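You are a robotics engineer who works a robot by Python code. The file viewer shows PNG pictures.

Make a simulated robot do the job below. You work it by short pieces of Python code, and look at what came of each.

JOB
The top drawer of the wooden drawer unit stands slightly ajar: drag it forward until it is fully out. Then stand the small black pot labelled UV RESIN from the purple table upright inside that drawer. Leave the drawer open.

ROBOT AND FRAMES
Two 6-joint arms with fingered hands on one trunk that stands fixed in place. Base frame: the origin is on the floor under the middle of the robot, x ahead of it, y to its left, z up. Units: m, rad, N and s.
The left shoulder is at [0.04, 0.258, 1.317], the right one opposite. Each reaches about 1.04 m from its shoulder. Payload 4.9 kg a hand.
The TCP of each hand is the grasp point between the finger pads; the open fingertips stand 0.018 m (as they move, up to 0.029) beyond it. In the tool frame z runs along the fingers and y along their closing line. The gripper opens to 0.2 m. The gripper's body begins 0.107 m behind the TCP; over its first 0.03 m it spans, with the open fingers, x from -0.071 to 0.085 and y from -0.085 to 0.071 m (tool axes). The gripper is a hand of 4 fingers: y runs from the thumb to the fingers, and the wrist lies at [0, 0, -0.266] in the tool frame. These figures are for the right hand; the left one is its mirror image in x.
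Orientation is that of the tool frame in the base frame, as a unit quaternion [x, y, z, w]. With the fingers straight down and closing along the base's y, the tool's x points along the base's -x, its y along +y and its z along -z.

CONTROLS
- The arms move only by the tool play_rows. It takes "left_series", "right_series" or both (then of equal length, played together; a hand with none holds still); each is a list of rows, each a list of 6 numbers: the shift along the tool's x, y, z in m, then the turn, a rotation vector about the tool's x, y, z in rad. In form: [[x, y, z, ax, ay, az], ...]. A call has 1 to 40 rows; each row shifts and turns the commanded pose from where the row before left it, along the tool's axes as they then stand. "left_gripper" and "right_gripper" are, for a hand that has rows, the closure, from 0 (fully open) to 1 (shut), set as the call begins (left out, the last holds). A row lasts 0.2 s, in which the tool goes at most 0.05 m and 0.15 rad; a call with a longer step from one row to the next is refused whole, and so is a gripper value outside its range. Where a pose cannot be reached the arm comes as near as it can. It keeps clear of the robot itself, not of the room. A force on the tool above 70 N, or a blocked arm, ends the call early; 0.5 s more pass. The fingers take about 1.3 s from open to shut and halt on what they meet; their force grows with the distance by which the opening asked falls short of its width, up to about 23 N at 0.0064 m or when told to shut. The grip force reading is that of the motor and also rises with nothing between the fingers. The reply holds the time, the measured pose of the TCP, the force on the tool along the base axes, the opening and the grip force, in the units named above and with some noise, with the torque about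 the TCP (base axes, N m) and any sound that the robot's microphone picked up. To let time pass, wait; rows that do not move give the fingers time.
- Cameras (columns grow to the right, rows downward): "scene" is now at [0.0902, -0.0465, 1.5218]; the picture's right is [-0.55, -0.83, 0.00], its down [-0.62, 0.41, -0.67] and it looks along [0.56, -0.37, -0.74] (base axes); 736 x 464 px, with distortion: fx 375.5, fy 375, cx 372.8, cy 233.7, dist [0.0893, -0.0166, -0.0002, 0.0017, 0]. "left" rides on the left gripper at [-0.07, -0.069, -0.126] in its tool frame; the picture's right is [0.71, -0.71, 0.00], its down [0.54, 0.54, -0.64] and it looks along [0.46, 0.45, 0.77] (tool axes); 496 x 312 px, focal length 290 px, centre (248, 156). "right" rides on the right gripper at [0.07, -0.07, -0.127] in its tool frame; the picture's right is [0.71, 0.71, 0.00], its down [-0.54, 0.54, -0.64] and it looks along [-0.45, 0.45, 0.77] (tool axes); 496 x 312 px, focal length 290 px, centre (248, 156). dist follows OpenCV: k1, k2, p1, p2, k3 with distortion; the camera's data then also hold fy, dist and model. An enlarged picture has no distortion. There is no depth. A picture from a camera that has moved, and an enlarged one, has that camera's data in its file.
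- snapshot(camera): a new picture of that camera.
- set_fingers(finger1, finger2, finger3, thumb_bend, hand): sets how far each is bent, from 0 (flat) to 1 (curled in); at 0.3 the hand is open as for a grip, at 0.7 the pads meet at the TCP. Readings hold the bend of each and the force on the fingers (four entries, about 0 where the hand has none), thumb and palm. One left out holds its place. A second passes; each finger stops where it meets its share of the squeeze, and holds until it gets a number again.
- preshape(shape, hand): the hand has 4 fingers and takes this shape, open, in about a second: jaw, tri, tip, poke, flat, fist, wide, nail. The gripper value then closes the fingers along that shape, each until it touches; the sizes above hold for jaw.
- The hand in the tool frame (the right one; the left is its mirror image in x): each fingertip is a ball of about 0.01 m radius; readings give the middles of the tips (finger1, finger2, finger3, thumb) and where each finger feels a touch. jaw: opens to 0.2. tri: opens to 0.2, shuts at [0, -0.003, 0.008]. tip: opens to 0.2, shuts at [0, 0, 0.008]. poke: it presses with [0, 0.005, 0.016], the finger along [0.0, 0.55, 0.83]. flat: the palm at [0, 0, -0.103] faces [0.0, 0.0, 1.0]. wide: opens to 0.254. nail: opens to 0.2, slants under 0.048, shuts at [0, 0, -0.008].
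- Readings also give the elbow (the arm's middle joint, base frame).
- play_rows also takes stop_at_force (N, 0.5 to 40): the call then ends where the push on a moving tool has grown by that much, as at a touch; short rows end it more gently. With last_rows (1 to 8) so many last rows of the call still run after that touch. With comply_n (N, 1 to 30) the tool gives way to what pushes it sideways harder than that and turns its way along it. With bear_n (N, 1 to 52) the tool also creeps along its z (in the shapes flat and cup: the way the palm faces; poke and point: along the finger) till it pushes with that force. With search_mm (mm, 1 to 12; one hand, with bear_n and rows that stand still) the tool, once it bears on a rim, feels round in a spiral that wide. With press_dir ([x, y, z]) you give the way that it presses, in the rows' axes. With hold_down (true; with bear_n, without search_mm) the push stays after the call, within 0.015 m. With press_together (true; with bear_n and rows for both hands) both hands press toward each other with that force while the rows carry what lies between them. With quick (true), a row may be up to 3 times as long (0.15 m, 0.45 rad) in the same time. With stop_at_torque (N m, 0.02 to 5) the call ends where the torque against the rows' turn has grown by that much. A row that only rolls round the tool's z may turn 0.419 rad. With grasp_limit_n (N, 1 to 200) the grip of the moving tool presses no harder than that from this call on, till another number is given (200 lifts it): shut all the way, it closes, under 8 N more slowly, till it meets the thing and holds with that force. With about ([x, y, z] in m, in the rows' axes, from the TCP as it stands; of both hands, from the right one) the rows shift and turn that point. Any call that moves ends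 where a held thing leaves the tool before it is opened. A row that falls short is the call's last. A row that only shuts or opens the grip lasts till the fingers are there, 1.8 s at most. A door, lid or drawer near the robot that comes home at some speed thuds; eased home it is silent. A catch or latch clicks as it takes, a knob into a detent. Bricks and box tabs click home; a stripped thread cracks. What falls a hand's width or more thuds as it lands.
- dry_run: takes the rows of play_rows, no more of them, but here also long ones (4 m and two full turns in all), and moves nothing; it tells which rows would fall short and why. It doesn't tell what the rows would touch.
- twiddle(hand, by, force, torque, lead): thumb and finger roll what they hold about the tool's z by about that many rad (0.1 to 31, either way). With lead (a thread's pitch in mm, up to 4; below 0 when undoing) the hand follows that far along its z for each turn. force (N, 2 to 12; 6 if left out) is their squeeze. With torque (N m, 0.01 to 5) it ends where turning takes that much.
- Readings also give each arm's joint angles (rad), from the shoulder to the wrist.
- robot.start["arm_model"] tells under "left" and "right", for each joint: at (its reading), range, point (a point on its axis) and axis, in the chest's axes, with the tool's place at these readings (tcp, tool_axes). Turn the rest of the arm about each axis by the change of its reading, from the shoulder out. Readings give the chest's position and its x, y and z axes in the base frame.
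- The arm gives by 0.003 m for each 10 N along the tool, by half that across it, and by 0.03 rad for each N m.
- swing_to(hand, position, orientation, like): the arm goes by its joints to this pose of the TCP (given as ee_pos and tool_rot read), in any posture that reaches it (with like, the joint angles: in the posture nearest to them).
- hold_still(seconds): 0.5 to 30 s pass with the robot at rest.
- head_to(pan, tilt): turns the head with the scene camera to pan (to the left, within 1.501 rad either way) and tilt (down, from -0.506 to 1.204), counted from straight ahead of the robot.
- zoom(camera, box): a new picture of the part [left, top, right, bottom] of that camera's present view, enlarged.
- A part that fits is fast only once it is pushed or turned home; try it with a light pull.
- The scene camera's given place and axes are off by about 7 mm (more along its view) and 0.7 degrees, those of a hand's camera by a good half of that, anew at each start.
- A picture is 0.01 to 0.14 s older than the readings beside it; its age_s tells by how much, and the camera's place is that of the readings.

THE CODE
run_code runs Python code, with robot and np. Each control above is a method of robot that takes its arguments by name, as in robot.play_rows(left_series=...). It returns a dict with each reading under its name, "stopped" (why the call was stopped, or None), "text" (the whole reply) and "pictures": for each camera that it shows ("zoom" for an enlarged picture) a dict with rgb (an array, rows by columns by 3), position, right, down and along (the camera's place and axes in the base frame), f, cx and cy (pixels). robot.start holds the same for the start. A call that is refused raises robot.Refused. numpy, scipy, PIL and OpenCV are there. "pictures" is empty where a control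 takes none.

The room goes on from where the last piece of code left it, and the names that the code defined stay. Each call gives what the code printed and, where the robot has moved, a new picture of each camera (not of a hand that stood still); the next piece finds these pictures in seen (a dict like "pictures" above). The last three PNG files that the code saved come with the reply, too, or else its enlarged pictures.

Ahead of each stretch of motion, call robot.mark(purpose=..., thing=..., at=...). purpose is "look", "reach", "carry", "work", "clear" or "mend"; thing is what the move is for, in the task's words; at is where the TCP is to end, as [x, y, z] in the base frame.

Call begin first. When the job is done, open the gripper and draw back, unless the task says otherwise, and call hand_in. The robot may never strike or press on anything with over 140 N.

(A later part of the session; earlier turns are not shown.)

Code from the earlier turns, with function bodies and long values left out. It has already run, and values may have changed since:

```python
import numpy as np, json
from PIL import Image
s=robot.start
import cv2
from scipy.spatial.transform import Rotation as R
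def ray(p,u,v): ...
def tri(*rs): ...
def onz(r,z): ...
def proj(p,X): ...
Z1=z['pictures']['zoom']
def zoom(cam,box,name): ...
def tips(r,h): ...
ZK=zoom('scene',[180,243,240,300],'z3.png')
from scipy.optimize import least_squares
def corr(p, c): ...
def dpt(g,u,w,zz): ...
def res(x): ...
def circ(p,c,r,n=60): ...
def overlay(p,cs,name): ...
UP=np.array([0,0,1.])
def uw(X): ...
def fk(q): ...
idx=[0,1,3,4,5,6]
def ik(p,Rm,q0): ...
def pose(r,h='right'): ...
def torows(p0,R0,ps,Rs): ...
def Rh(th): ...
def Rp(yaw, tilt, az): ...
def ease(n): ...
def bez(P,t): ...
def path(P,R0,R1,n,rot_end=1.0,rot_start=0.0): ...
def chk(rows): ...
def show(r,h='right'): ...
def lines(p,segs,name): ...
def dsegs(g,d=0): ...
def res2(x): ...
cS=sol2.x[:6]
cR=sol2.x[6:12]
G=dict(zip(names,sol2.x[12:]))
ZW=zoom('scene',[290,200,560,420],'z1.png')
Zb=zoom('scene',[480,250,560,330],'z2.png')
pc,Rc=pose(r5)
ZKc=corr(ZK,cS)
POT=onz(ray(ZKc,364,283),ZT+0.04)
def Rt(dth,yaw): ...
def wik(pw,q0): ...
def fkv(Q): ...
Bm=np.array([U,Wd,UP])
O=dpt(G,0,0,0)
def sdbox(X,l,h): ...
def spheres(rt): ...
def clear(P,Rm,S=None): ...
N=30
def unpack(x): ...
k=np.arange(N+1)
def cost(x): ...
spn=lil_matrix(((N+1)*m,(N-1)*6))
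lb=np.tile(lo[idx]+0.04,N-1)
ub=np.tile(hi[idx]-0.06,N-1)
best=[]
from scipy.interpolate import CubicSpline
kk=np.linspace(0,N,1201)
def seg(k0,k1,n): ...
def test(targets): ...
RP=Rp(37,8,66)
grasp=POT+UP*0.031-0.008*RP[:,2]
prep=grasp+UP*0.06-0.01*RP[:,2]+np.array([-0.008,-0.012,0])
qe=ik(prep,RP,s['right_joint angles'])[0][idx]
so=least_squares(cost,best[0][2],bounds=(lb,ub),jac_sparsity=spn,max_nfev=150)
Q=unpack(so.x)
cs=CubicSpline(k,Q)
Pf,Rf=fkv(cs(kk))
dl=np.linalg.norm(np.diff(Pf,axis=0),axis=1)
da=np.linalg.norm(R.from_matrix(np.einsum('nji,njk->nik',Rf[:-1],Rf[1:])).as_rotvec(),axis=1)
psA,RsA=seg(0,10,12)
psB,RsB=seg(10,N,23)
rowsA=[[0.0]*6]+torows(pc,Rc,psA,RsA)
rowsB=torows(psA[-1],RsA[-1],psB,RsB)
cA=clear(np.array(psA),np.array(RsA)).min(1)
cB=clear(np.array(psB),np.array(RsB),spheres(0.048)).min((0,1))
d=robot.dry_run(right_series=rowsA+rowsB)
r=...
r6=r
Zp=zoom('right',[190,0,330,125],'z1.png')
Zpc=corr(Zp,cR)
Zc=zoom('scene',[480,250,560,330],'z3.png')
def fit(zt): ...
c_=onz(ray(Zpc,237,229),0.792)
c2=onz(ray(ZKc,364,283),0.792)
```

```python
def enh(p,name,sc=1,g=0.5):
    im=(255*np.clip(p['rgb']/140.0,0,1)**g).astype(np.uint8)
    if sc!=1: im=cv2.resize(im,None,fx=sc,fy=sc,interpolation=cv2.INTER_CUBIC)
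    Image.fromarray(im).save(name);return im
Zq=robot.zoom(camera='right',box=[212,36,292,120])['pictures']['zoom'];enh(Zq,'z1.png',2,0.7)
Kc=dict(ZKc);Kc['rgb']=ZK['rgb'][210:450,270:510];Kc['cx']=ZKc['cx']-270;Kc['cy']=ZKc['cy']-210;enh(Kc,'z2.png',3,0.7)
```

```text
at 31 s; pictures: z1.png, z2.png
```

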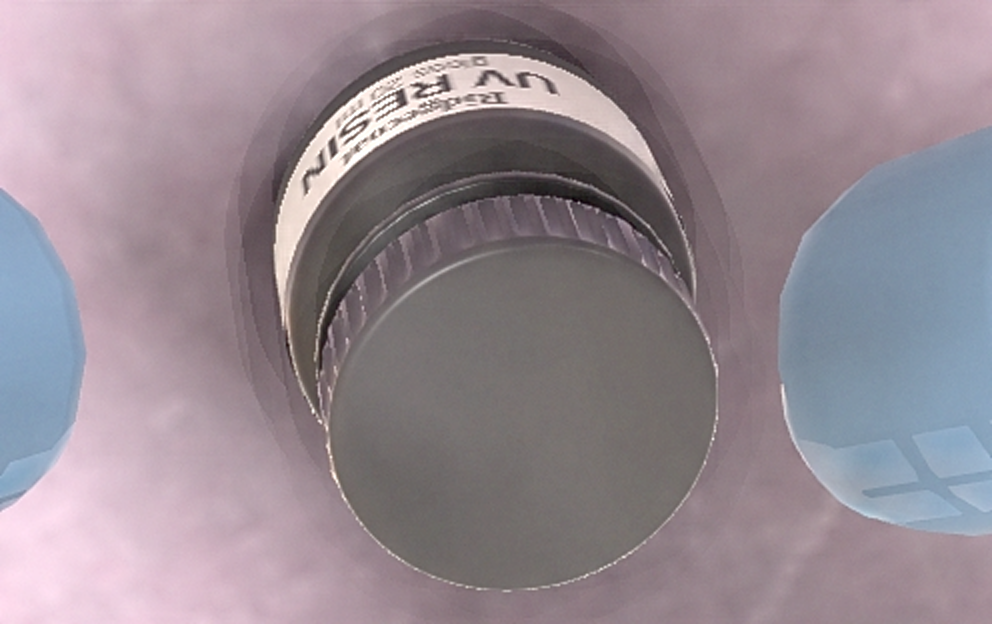

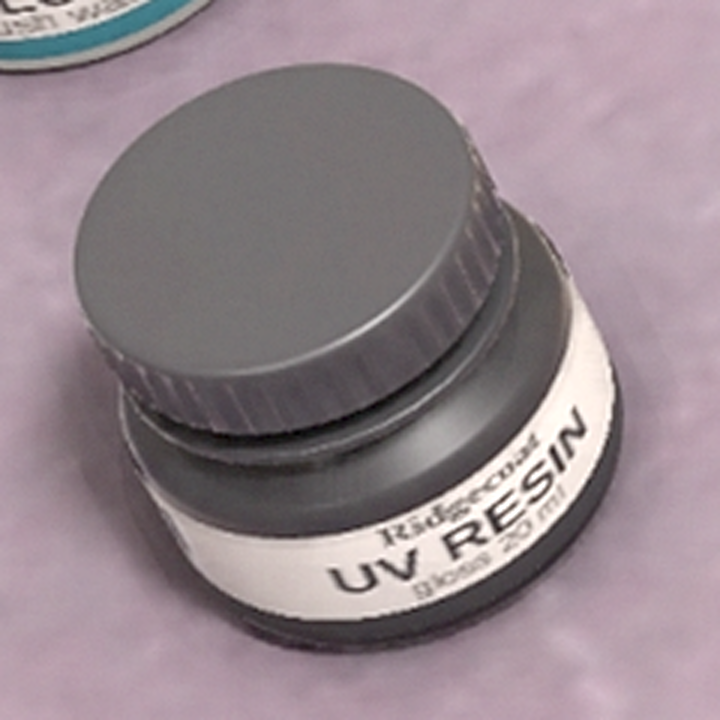

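```python
Zqc=corr(Zq,cR)
hp={'lidtop':[(717,385),(690,490),(620,558),(510,590),(400,562),(340,490),(331,420),(380,308),(460,255),(540,240),(620,255),(685,305)],
    'lidbot':[(520,196),(440,212),(600,208),(370,262),(660,250)],
    'labtop':[(490,107),(400,130),(580,120),(330,190),(650,170),(288,280)],
    'labbot':[(480,54),(400,70),(560,68),(330,125),(620,110)],
    'base':[(480,40),(400,54),(560,53)]}
sp_={'lidtop':[(320,63),(200,97),(110,180),(75,265),(110,345),(210,376),(330,350),(430,275),(472,180),(430,92)],
    'lidbot':[(250,435),(170,422),(350,408),(450,335),(500,255)],
    'labtop':[(290,538),(200,522),(400,510),(500,440),(560,350)],
    'labbot':[(340,621),(250,603),(450,593),(540,530),(605,440)],
    'base':[(370,651),(280,640),(480,615),(570,545)]}
def rs(x,ret=False):
    cx_,cy_,ztop,zlb,zlt,zlab,zb,rl,rb,sx,sy=x;out=[]
    Hh={'lidtop':(ztop,rl),'lidbot':(zlb,rl+0.0003),'labtop':(zlt,rb),'labbot':(zlab,rb),'base':(zb,rb-0.0005)}
    for nm,(zz,rr) in Hh.items():
        for u_,v_ in hp[nm]:
            X=onz(ray(Zqc,u_/2-0.25,v_/2-0.25),zz);out.append((np.hypot(X[0]-cx_,X[1]-cy_)-rr)/0.0002)
        for u_,v_ in sp_[nm]:
            X=onz(ray(Kc,u_/3-0.33,v_/3-0.33),zz);out.append((np.hypot(X[0]-cx_-sx,X[1]-cy_-sy)-rr)/0.0003)
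    out+=[sx/0.004,sy/0.004,(zb-0.7505)/0.003]
    return np.array(out)
so2=least_squares(rs,[0.732,-0.021,0.79,0.78,0.768,0.755,0.751,0.019,0.0225,0,0]);print(so2.x,np.sqrt(np.diag(np.linalg.inv(so2.jac.T@so2.jac))),np.round(so2.fun,1))
```

```text
[ 0.729  -0.0208  0.7955  0.7869  0.7726  0.7584  0.7525  0.0185  0.0211
  0.0028 -0.    ] [0.0005 0.0001 0.0009 0.0009 0.0009 0.0009 0.0009 0.0001 0.0002 0.0004
 0.0001] [ 0.  -0.2 -0.1  0.1  1.1  0.6 -0.6  0.4  0.2 -0.   0.3  0.   0.8 -0.3
 -3.  -1.2 -0.2 -0.8 -0.9 -0.6  0.5  1.1 -0.3  0.7  0.6  0.2  0.1  1.
  0.9 -0.9 -1.8  0.8  0.9  1.9  1.   0.4 -0.  -0.   0.5  0.3 -1.  -2.3
 -0.7 -0.6  0.2 -0.1 -2.  -0.4  1.2 -0.2  0.6 -0.6  1.2 -2.1 -1.5  1.2
  1.8  1.3 -0.  -0.5  0.7 -0.   0.7]
at 31 s; pictures: none, as the robot has not moved
```

```python
PC=np.array([0.7297,-0.0207,0.787])
grasp=PC-0.008*RP[:,2]
pc,Rc=pose(r6)
ps,Rs=path([pc,grasp+UP*0.04,grasp],Rc,RP,7)
rows=torows(pc,Rc,ps,Rs);chk(rows)
d=robot.dry_run(right_series=rows);print(d['text'][:200])
if 'would fall short' not in d['text']:
    robot.mark(purpose='reach',thing='UV RESIN pot',at=[float(a) for a in grasp])
    r=robot.play_rows(right_series=rows);show(r);print(grasp)
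    if r['stopped'] is None and max(r['right_finger forces'])<1 and np.linalg.norm(np.array(r['right_ee_pos'])-grasp)<0.003:
        r=robot.play_rows(right_series=[[0.0]*6],right_gripper=1.0,grasp_limit_n=10);print(r['text'][r['text'].find('right_ee_pos'):])
```

```text
rows 7 max step 0.0136 0.0011
every row is in reach
right fingertips at the last pose, as now bent (base frame): [[0.7, 0.018, 0.79], [0.765, 0.008, 0.792], [0.756, -0.056, 0.783], [0.69, -0.047, 0.781]]
time 32.2
stopped None
right_ee_pos [0.7286, -0.0219, 0.7938]
right_tool_rot [0.445, 0.893, 0.07, -0.006]
right_ft_force [0.0, -0.1, 0.1]
right_torque [0.03, -0.01, -0.03]
right_opening 0.0737
right_grip_force 0.0
right_finger forces [0.1, 0.0, 0.0, 0.0, 0.1, 0.0]
right_fingertips [[0.0467, -0.0004, 0.0085], [-0.0002, 0.0459, 0.0083], [-0.0476, -0.0003, 0.0078], [-0.0005, -0.0473, 0.0082]]
right_joint angles [0.845, -0.291, 0.0, 0.667, 0.464, -1.751, 0.112]
[ 0.7292 -0.0217  0.7949]
right_ee_pos: [0.7282, -0.022, 0.7934]
right_tool_rot: [0.445, 0.893, 0.068, -0.006]
right_ft_force: [-0.1, -0.4, 0.2]
right_mean force: [0.23, -0.09, 0.03]
right_torque: [-0.01, 0.02, 0.01]
right_opening: 0.0324
right_grip_force: 9.3
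right_shape: jaw
right_bend: [0.64, 0.63, 0.64, 0.64]
right_finger forces: [9.6, 9.1, 8.7, 0.0, 7.3, 0.0]
right_fingertips: [[0.0266, -0.0013, 0.0083], [0.0003, 0.0271, 0.0076], [-0.0243, -0.0008, 0.0081], [-0.0005, -0.0224, 0.0073]]
right_touch: [[0.0186, 0.0007, 0.0068], [0.0006, 0.02, 0.007], [-0.0189, 0.0009, 0.0067], [0.0001, -0.0162, 0.0059]]
right_joint angles: [0.843, -0.291, 0.0, 0.668, 0.461, -1.751, 0.112]
right_elbow: [0.3302, -0.154, 1.0999]
right joints allow a turn about the tool's z of: [2.793, -2.967]
chest position: [-0.0007, -0.0005, 1.3164]
chest axes: [[1.0, 0.0, 0.0], [0.0, 1.0, 0.0], [0.0, 0.0, 1.0]]
head pan, tilt: [-0.585, 0.838]
at 35 s; pictures: scene, right
```

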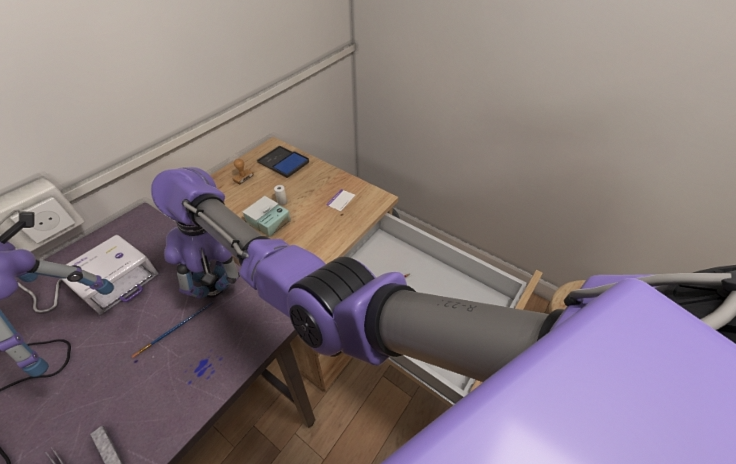

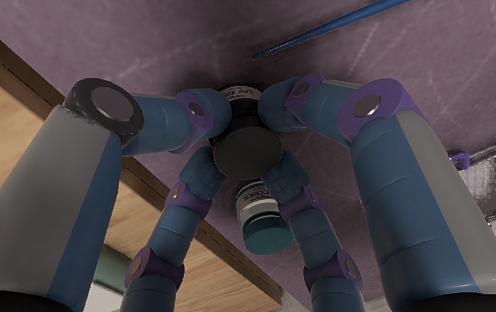

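```python
r7=r
Zg=zoom('right',[190,70,310,190],'z1.png');enh(Zg,'z1.png',2,0.7)
ZWc=corr(ZW,cS);Zbc=corr(Zb,cS)
for zz in (0.64,0.65,0.66,0.67,0.68): print(zz,uw(onz(ray(ZWc,440,393),zz)),uw(onz(ray(ZWc,565,172),zz)),uw(onz(ray(Zbc,384,197),zz)))
for zz in (0.56,0.57,0.58,0.59,0.60): print(zz,uw(onz(ray(Zbc,329,288),zz)))
S5=corr({**s['pictures']['scene']},cS)
for nm,uv in (('pencil a',(359,296)),('pencil b',(410,274)),('eraser',(422,310)),('marker a',(435,345)),('marker b',(480,326))): print(nm,uw(onz(ray(S5,*uv),0.585)))
```

```text
0.64 [0.3614 0.1652 0.64  ] [ 0.3597 -0.1958  0.64  ] [ 0.3734 -0.1941  0.64  ]
0.65 [0.3618 0.1695 0.65  ] [ 0.3601 -0.1874  0.65  ] [ 0.3737 -0.1857  0.65  ]
0.66 [0.3622 0.1739 0.66  ] [ 0.3605 -0.179   0.66  ] [ 0.3739 -0.1773  0.66  ]
0.67 [0.3626 0.1782 0.67  ] [ 0.3609 -0.1706  0.67  ] [ 0.3742 -0.1689  0.67  ]
0.68 [0.363  0.1825 0.68  ] [ 0.3613 -0.1621  0.68  ] [ 0.3745 -0.1605  0.68  ]
0.56 [ 0.3697 -0.1903  0.56  ]
0.57 [ 0.37   -0.1827  0.57  ]
0.58 [ 0.3702 -0.175   0.58  ]
0.59 [ 0.3705 -0.1673  0.59  ]
0.6 [ 0.3708 -0.1597  0.6   ]
pencil a [0.0074 0.08   0.585 ]
pencil b [ 0.0853 -0.0752  0.585 ]
eraser [0.1796 0.0112 0.585 ]
marker a [0.2608 0.0812 0.585 ]
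marker b [ 0.3315 -0.0399  0.585 ]
at 35 s; pictures: z1.png
```

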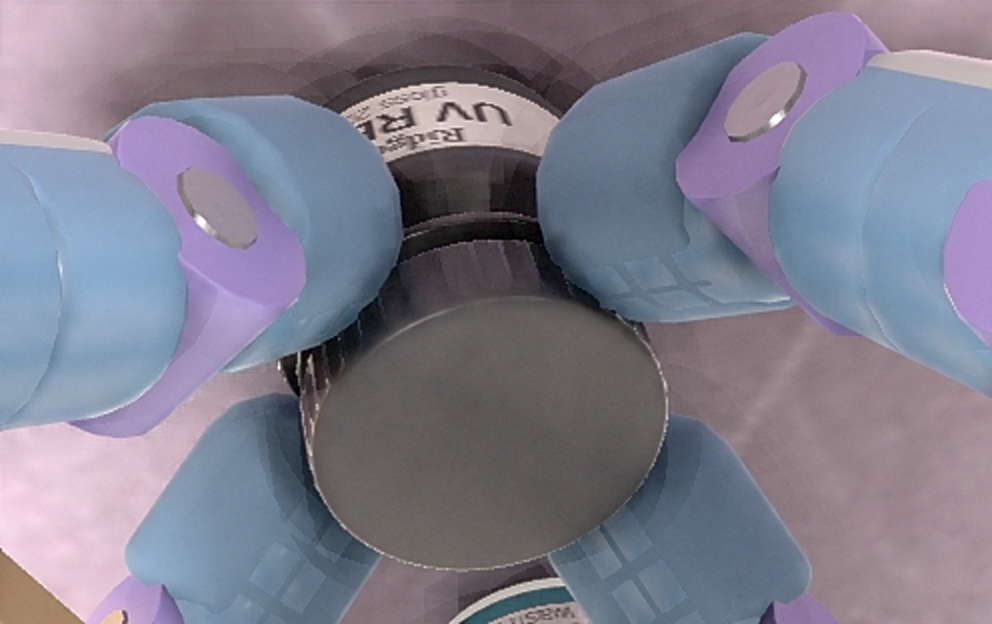

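```python
pc,Rc=pose(r7)
hp_=pc[2]-0.7505;off=np.array([0.7297,-0.0207,0.7505])-pc   # pot base from TCP
Ry=R.from_rotvec(UP*np.radians(22)).as_matrix();RD=Ry@Rc
spot=dpt(G,0.115,0.075,0.579)
place=spot-Ry@off;above=place+UP*0.025;print(place,hp_)
ps,Rs=path([pc,pc+UP*0.13,pc+UP*0.10+0.3*(above-pc)*[1,1,0],above+UP*0.30,above+UP*0.16,above],Rc,RD,22,0.8,0.12)
rows=torows(pc,Rc,ps,Rs);chk(rows)
S=np.vstack([spheres(0.027),np.r_[Rc.T@(off+UP*0.012),0.024]])
X=np.array(ps)[:,None,:]+np.einsum('nij,kj->nki',np.array(Rs),S[:,:3]);Y=(X-O)@Bm.T
ob={'table':([-0.63,0.265,0],[0.03,1.2,0.75]),'unit':([-0.62,-0.22,0],[-0.06,0.22,0.72]),'near wall':([-0.1,0.175,0.56],[0.4,0.2,0.665]),'front':([0.37,-0.218,0.554],[0.403,0.218,0.695]),'alcohol':([-0.33,0.30,0.7],[-0.284,0.346,0.796])}
cl={k_:(sdbox(Y,*v)-S[None,:,3]).min(1) for k_,v in ob.items()}
for i,p_ in enumerate(ps): print(uw(p_),[float(round(c_[i],3)) for c_ in cl.values()])
d=robot.dry_run(right_series=rows+torows(ps[-1],Rs[-1],[place-UP*0.012],[RD]));print(d['text'][:250])
ok='would fall short' not in d['text'] and min(c_[3:].min() for c_ in cl.values())>0.012
if ok:
    robot.mark(purpose='carry',thing='UV RESIN pot',at=[float(a) for a in place])
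    r=robot.play_rows(right_series=rows+[[0.0]*6]*2);print(r['stopped']);print(r['text'][r['text'].find('right_ee_pos'):]);print(above)
```

```text
[ 0.5124 -0.3945  0.6219] 0.04290000000000005
rows 22 max step 0.0441 0.0383
[-0.2137  0.3497  0.7973] [-0.008, 0.108, 0.191, 0.528, 0.024]
[-0.2132  0.3493  0.8085] [0.004, 0.116, 0.196, 0.532, 0.03]
[-0.2105  0.347   0.8259] [0.021, 0.124, 0.203, 0.535, 0.042]
[-0.2024  0.3403  0.847 ] [0.042, 0.131, 0.207, 0.534, 0.058]
[-0.1863  0.3268  0.8665] [0.062, 0.134, 0.207, 0.524, 0.08]
[-0.1634  0.3076  0.8807] [0.076, 0.133, 0.2, 0.507, 0.106]
[-0.136   0.2848  0.8899] [0.085, 0.13, 0.191, 0.485, 0.136]
[-0.1058  0.2595  0.895 ] [0.09, 0.126, 0.184, 0.461, 0.169]
[-0.0736  0.2326  0.8966] [0.096, 0.122, 0.179, 0.435, 0.2]
[-0.0404  0.2048  0.8943] [0.104, 0.121, 0.175, 0.407, 0.234]
[-0.0069  0.1768  0.8878] [0.114, 0.122, 0.168, 0.377, 0.268]
[0.0258 0.1495 0.876 ] [0.125, 0.127, 0.158, 0.345, 0.299]
[0.0558 0.1243 0.8575] [0.137, 0.132, 0.145, 0.31, 0.327]
[0.0809 0.1034 0.8313] [0.151, 0.137, 0.129, 0.276, 0.35]
[0.0985 0.0887 0.799 ] [0.155, 0.14, 0.11, 0.244, 0.366]
[0.1087 0.0801 0.7647] [0.152, 0.135, 0.092, 0.219, 0.375]
[0.1136 0.076  0.7322] [0.147, 0.126, 0.08, 0.191, 0.381]
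[0.1156 0.0743 0.7035] [0.144, 0.117, 0.072, 0.169, 0.383]
[0.1163 0.0738 0.6798] [0.145, 0.112, 0.061, 0.153, 0.384]
[0.1164 0.0737 0.662 ] [0.145, 0.112, 0.055, 0.142, 0.384]
[0.1165 0.0736 0.6508] [0.145, 0.112, 0.051, 0.136, 0.384]
[0.1165 0.0736 0.6469] [0.145, 0.112, 0.05, 0.134, 0.384]
every row is in reach
right fingertips at the last pose, as now bent (base frame): [[0.488, -0.378, 0.603], [0.525, -0.368, 0.605], [0.531, -0.404, 0.6], [0.499, -0.41, 0.6]]
None
right_ee_pos: [0.5096, -0.3907, 0.6457]
right_tool_rot: [0.269, 0.961, 0.067, -0.017]
right_ft_force: [0.0, 0.2, 0.2]
right_mean force: [-0.04, -0.04, -0.54]
right_torque: [0.0, 0.02, -0.04]
right_opening: 0.0318
right_grip_force: 10.7
right_shape: jaw
right_bend: [0.64, 0.63, 0.64, 0.64]
right_finger forces: [9.9, 10.7, 9.0, 0.0, 6.4, 0.1]
right_fingertips: [[0.0265, -0.0002, 0.0088], [0.0003, 0.0271, 0.0076], [-0.0234, 0.0007, 0.0079], [-0.0005, -0.0224, 0.0073]]
right_touch: [[0.019, 0.0021, 0.0073], [-0.0005, 0.0204, 0.007], [-0.0185, 0.0021, 0.0091], [-0.0002, -0.0158, 0.0056]]
right_joint angles: [0.131, 0.351, 0.0, 1.344, 1.052, -1.806, -0.55]
right_elbow: [0.1164, -0.3881, 0.9705]
right joints allow a turn about the tool's z of: [3.491, -2.443]
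chest position: [-0.0007, -0.0005, 1.3164]
chest axes: [[1.0, 0.0, 0.0], [0.0, 1.0, 0.0], [0.0, 0.0, 1.0]]
head pan, tilt: [-0.585, 0.838]
[ 0.5124 -0.3945  0.6469]
at 40 s; pictures: scene, right
```

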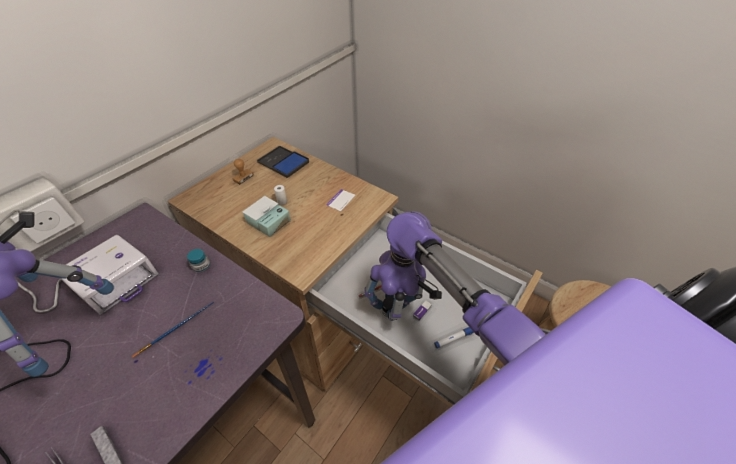

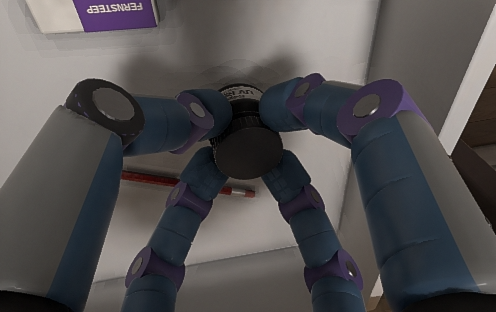

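```python
r8=r
Zh=zoom('right',[190,70,310,190],'z1.png');enh(Zh,'z1.png',2,0.7)
pc,Rc=pose(r8)
print('tilt of pot since pick-up, deg',np.degrees(np.arccos((Rc@pose(r7)[1].T@UP)@UP)))
steps=[0.004,0.005,0.005]+[0.002]*12
rows=[[float(a) for a in Rc.T@(-UP*d_)]+[0,0,0] for d_ in steps]
robot.mark(purpose='carry',thing='UV RESIN pot',at=[float(pc[0]),float(pc[1]),0.622])
r=robot.play_rows(right_series=rows,stop_at_force=3);print(r['stopped']);print(r['text'][r['text'].find('right_ee_pos'):])
Zi=zoom('right',[190,70,310,190],'z2.png');enh(Zi,'z2.png',2,0.7)
```

```text
tilt of pot since pick-up, deg 0.24652774905076885
stopped in row 9 (right hand): the force on the tool changed by as much as was asked; the commanded pose now lies on the row's line, as far along as the tool got
right_ee_pos: [0.5116, -0.3912, 0.6247]
right_tool_rot: [0.269, 0.961, 0.067, -0.017]
right_ft_force: [0.7, -0.7, 0.8]
right_torque: [-0.01, 0.06, 0.0]
right_opening: 0.0319
right_grip_force: 9.9
right_shape: jaw
right_bend: [0.64, 0.63, 0.64, 0.64]
right_finger forces: [10.1, 11.1, 9.4, 0.1, 6.5, 0.0]
right_fingertips: [[0.0265, -0.0002, 0.0088], [0.0003, 0.0271, 0.0076], [-0.0234, 0.0007, 0.0079], [-0.0005, -0.0224, 0.0073]]
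right_touch: [[0.019, 0.0022, 0.0073], [-0.0001, 0.0199, 0.0076], [-0.0185, 0.0017, 0.0073], [0.0002, -0.0154, 0.0064]]
right_joint angles: [0.145, 0.333, 0.0, 1.278, 1.009, -1.742, -0.604]
right_elbow: [0.1213, -0.3803, 0.9718]
right joints allow a turn about the tool's z of: [3.491, -2.269]
chest position: [-0.0007, -0.0005, 1.3164]
chest axes: [[1.0, 0.0, 0.0], [0.0, 1.0, 0.0], [0.0, 0.0, 1.0]]
head pan, tilt: [-0.585, 0.838]
stopped in row 9 (right hand): the force on the tool changed by as much as was asked; the commanded pose now lies on the row's line, as far along as the tool got
at 42 s; pictures: scene, right, z1.png, z2.png
```

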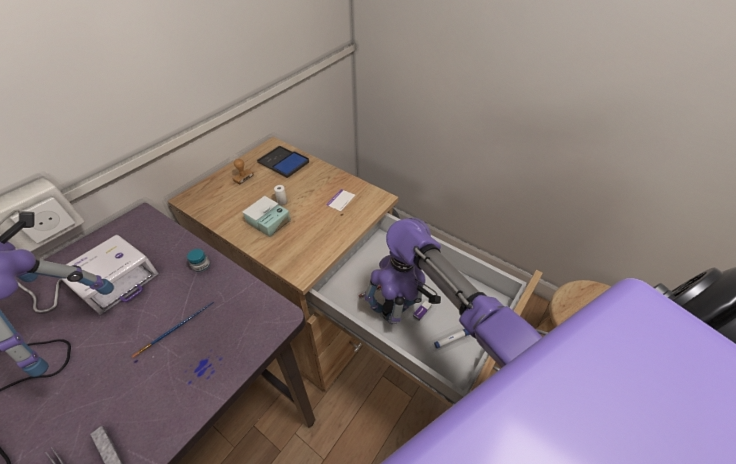

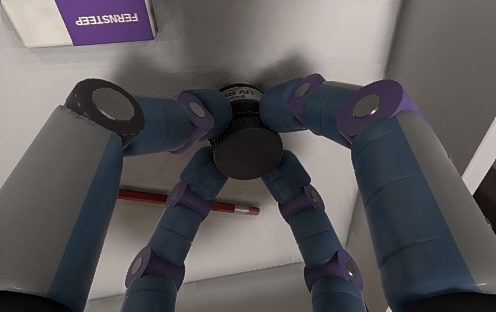

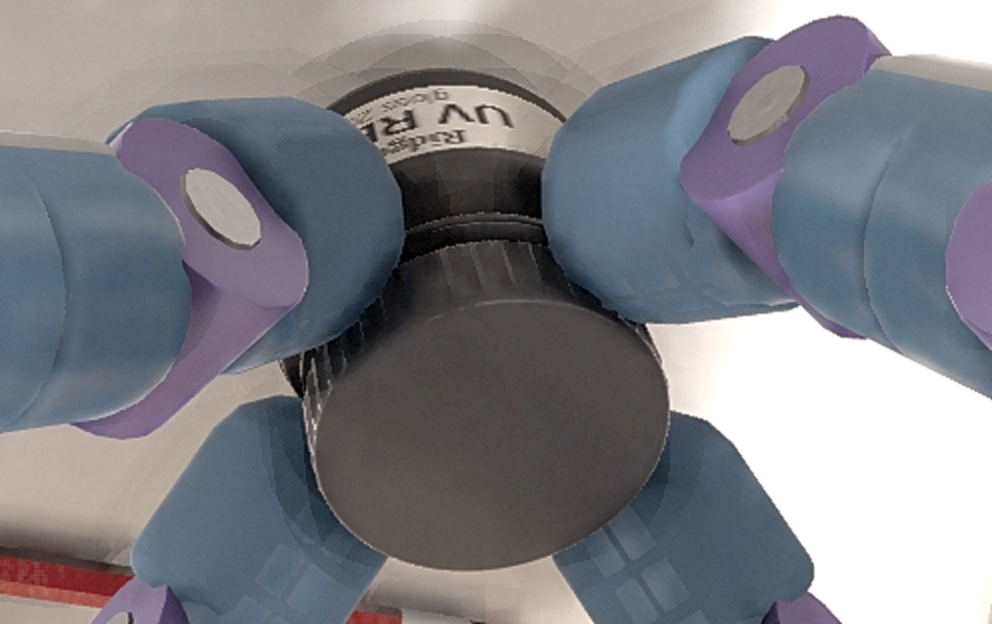

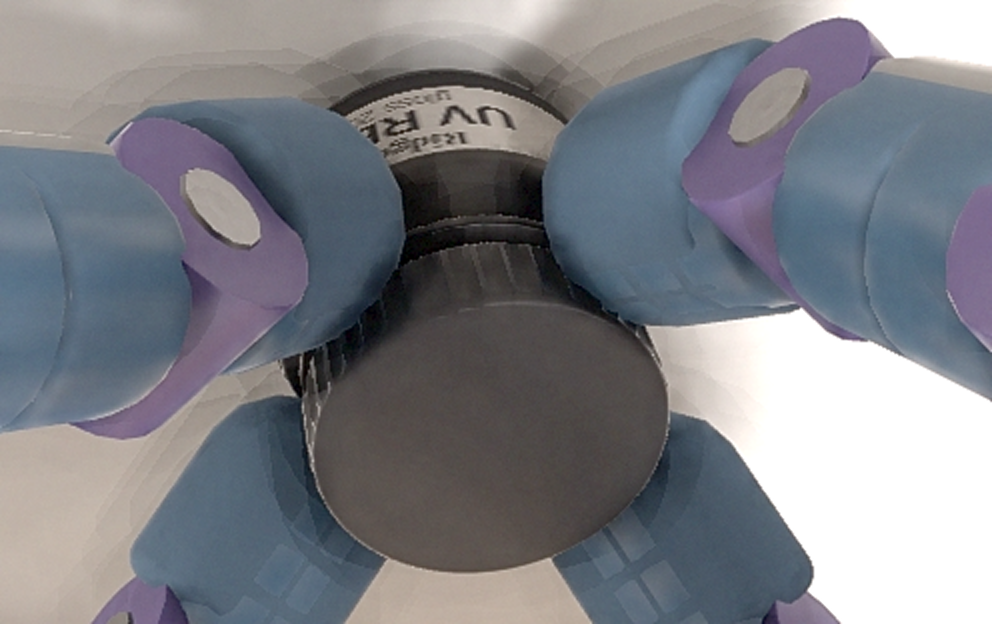

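```python
r9=r
pc,Rc=pose(r9)
end=np.array([0.50,-0.50,0.91])
ps,Rs=path([pc,pc+UP*0.12,pc+UP*0.2,end],Rc,Rc,12)
rows=[[0.0]*6]+torows(pc,Rc,ps,Rs);chk(rows);print(np.array(ps)[:5]-pc)
d=robot.dry_run(right_series=rows);print(d['text'][:200])
if 'would fall short' not in d['text']:
    robot.mark(purpose='clear',thing='UV RESIN pot',at=[float(a) for a in end])
    r=robot.play_rows(right_series=rows,right_gripper=0.58);show(r)
    Zj=zoom('scene',[290,200,560,420],'z1.png');Zk=zoom('scene',[360,275,425,330],'z2.png');Zl=zoom('scene',[480,250,560,330],'z3.png')
```

```text
rows 13 max step 0.0397 0.0
[[-0.     -0.      0.0063]
 [-0.     -0.      0.0238]
 [-0.     -0.0003  0.0501]
 [-0.0002 -0.0017  0.0831]
 [-0.0006 -0.0057  0.1204]]
every row is in reach
right fingertips at the last pose, as now bent (base frame): [[0.478, -0.486, 0.905], [0.514, -0.476, 0.907], [0.52, -0.512, 0.902], [0.488, -0.519, 0.902]]
time 45.9
stopped None
right_ee_pos [0.4994, -0.499, 0.9121]
right_tool_rot [0.269, 0.961, 0.068, -0.017]
right_ft_force [0.2, 0.3, -0.7]
right_torque [0.01, 0.04, 0.0]
right_opening 0.0837
right_grip_force 0.1
right_finger forces [0.1, 0.0, 0.0, 0.1, 0.0, 0.0]
right_fingertips [[0.0523, 0.0004, 0.0082], [-0.0005, 0.052, 0.0086], [-0.0518, -0.0004, 0.0084], [-0.0001, -0.0519, 0.0082]]
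right_joint angles [0.154, 0.925, 0.0, 1.712, 1.888, -2.238, -0.077]
at 46 s; pictures: scene, right, z1.png, z2.png, z3.png
```

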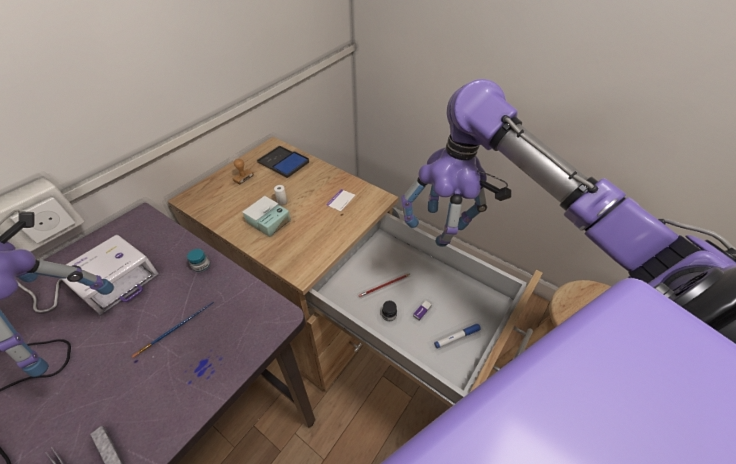

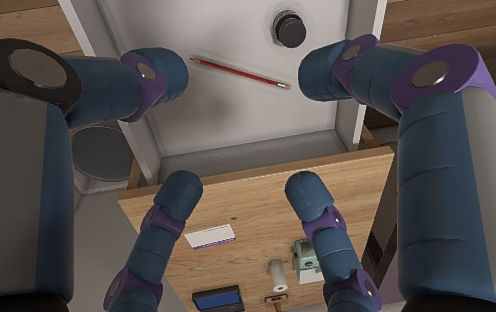

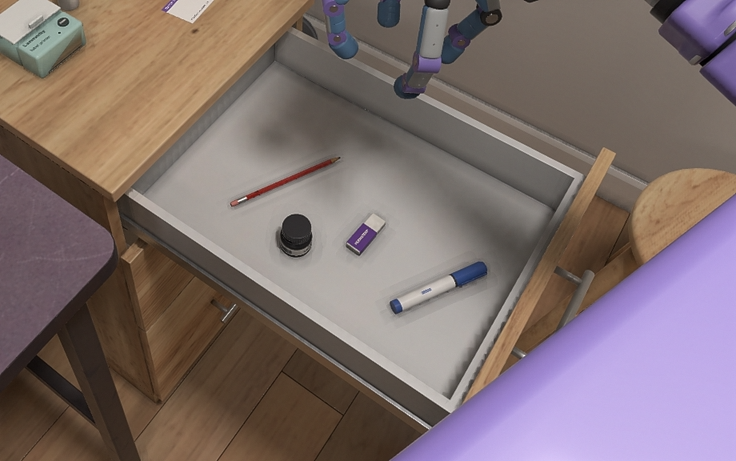

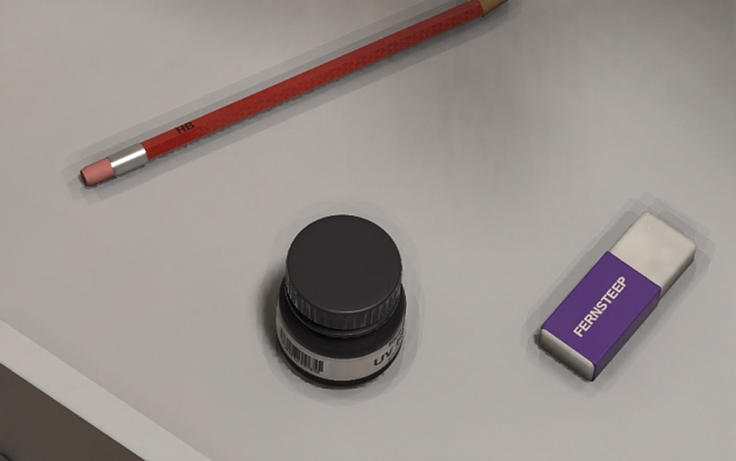

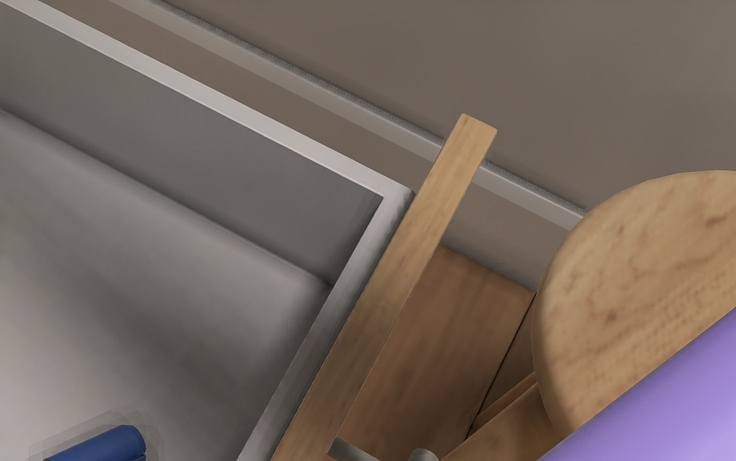

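Request:
hand_in()

```text
Handed in.
```

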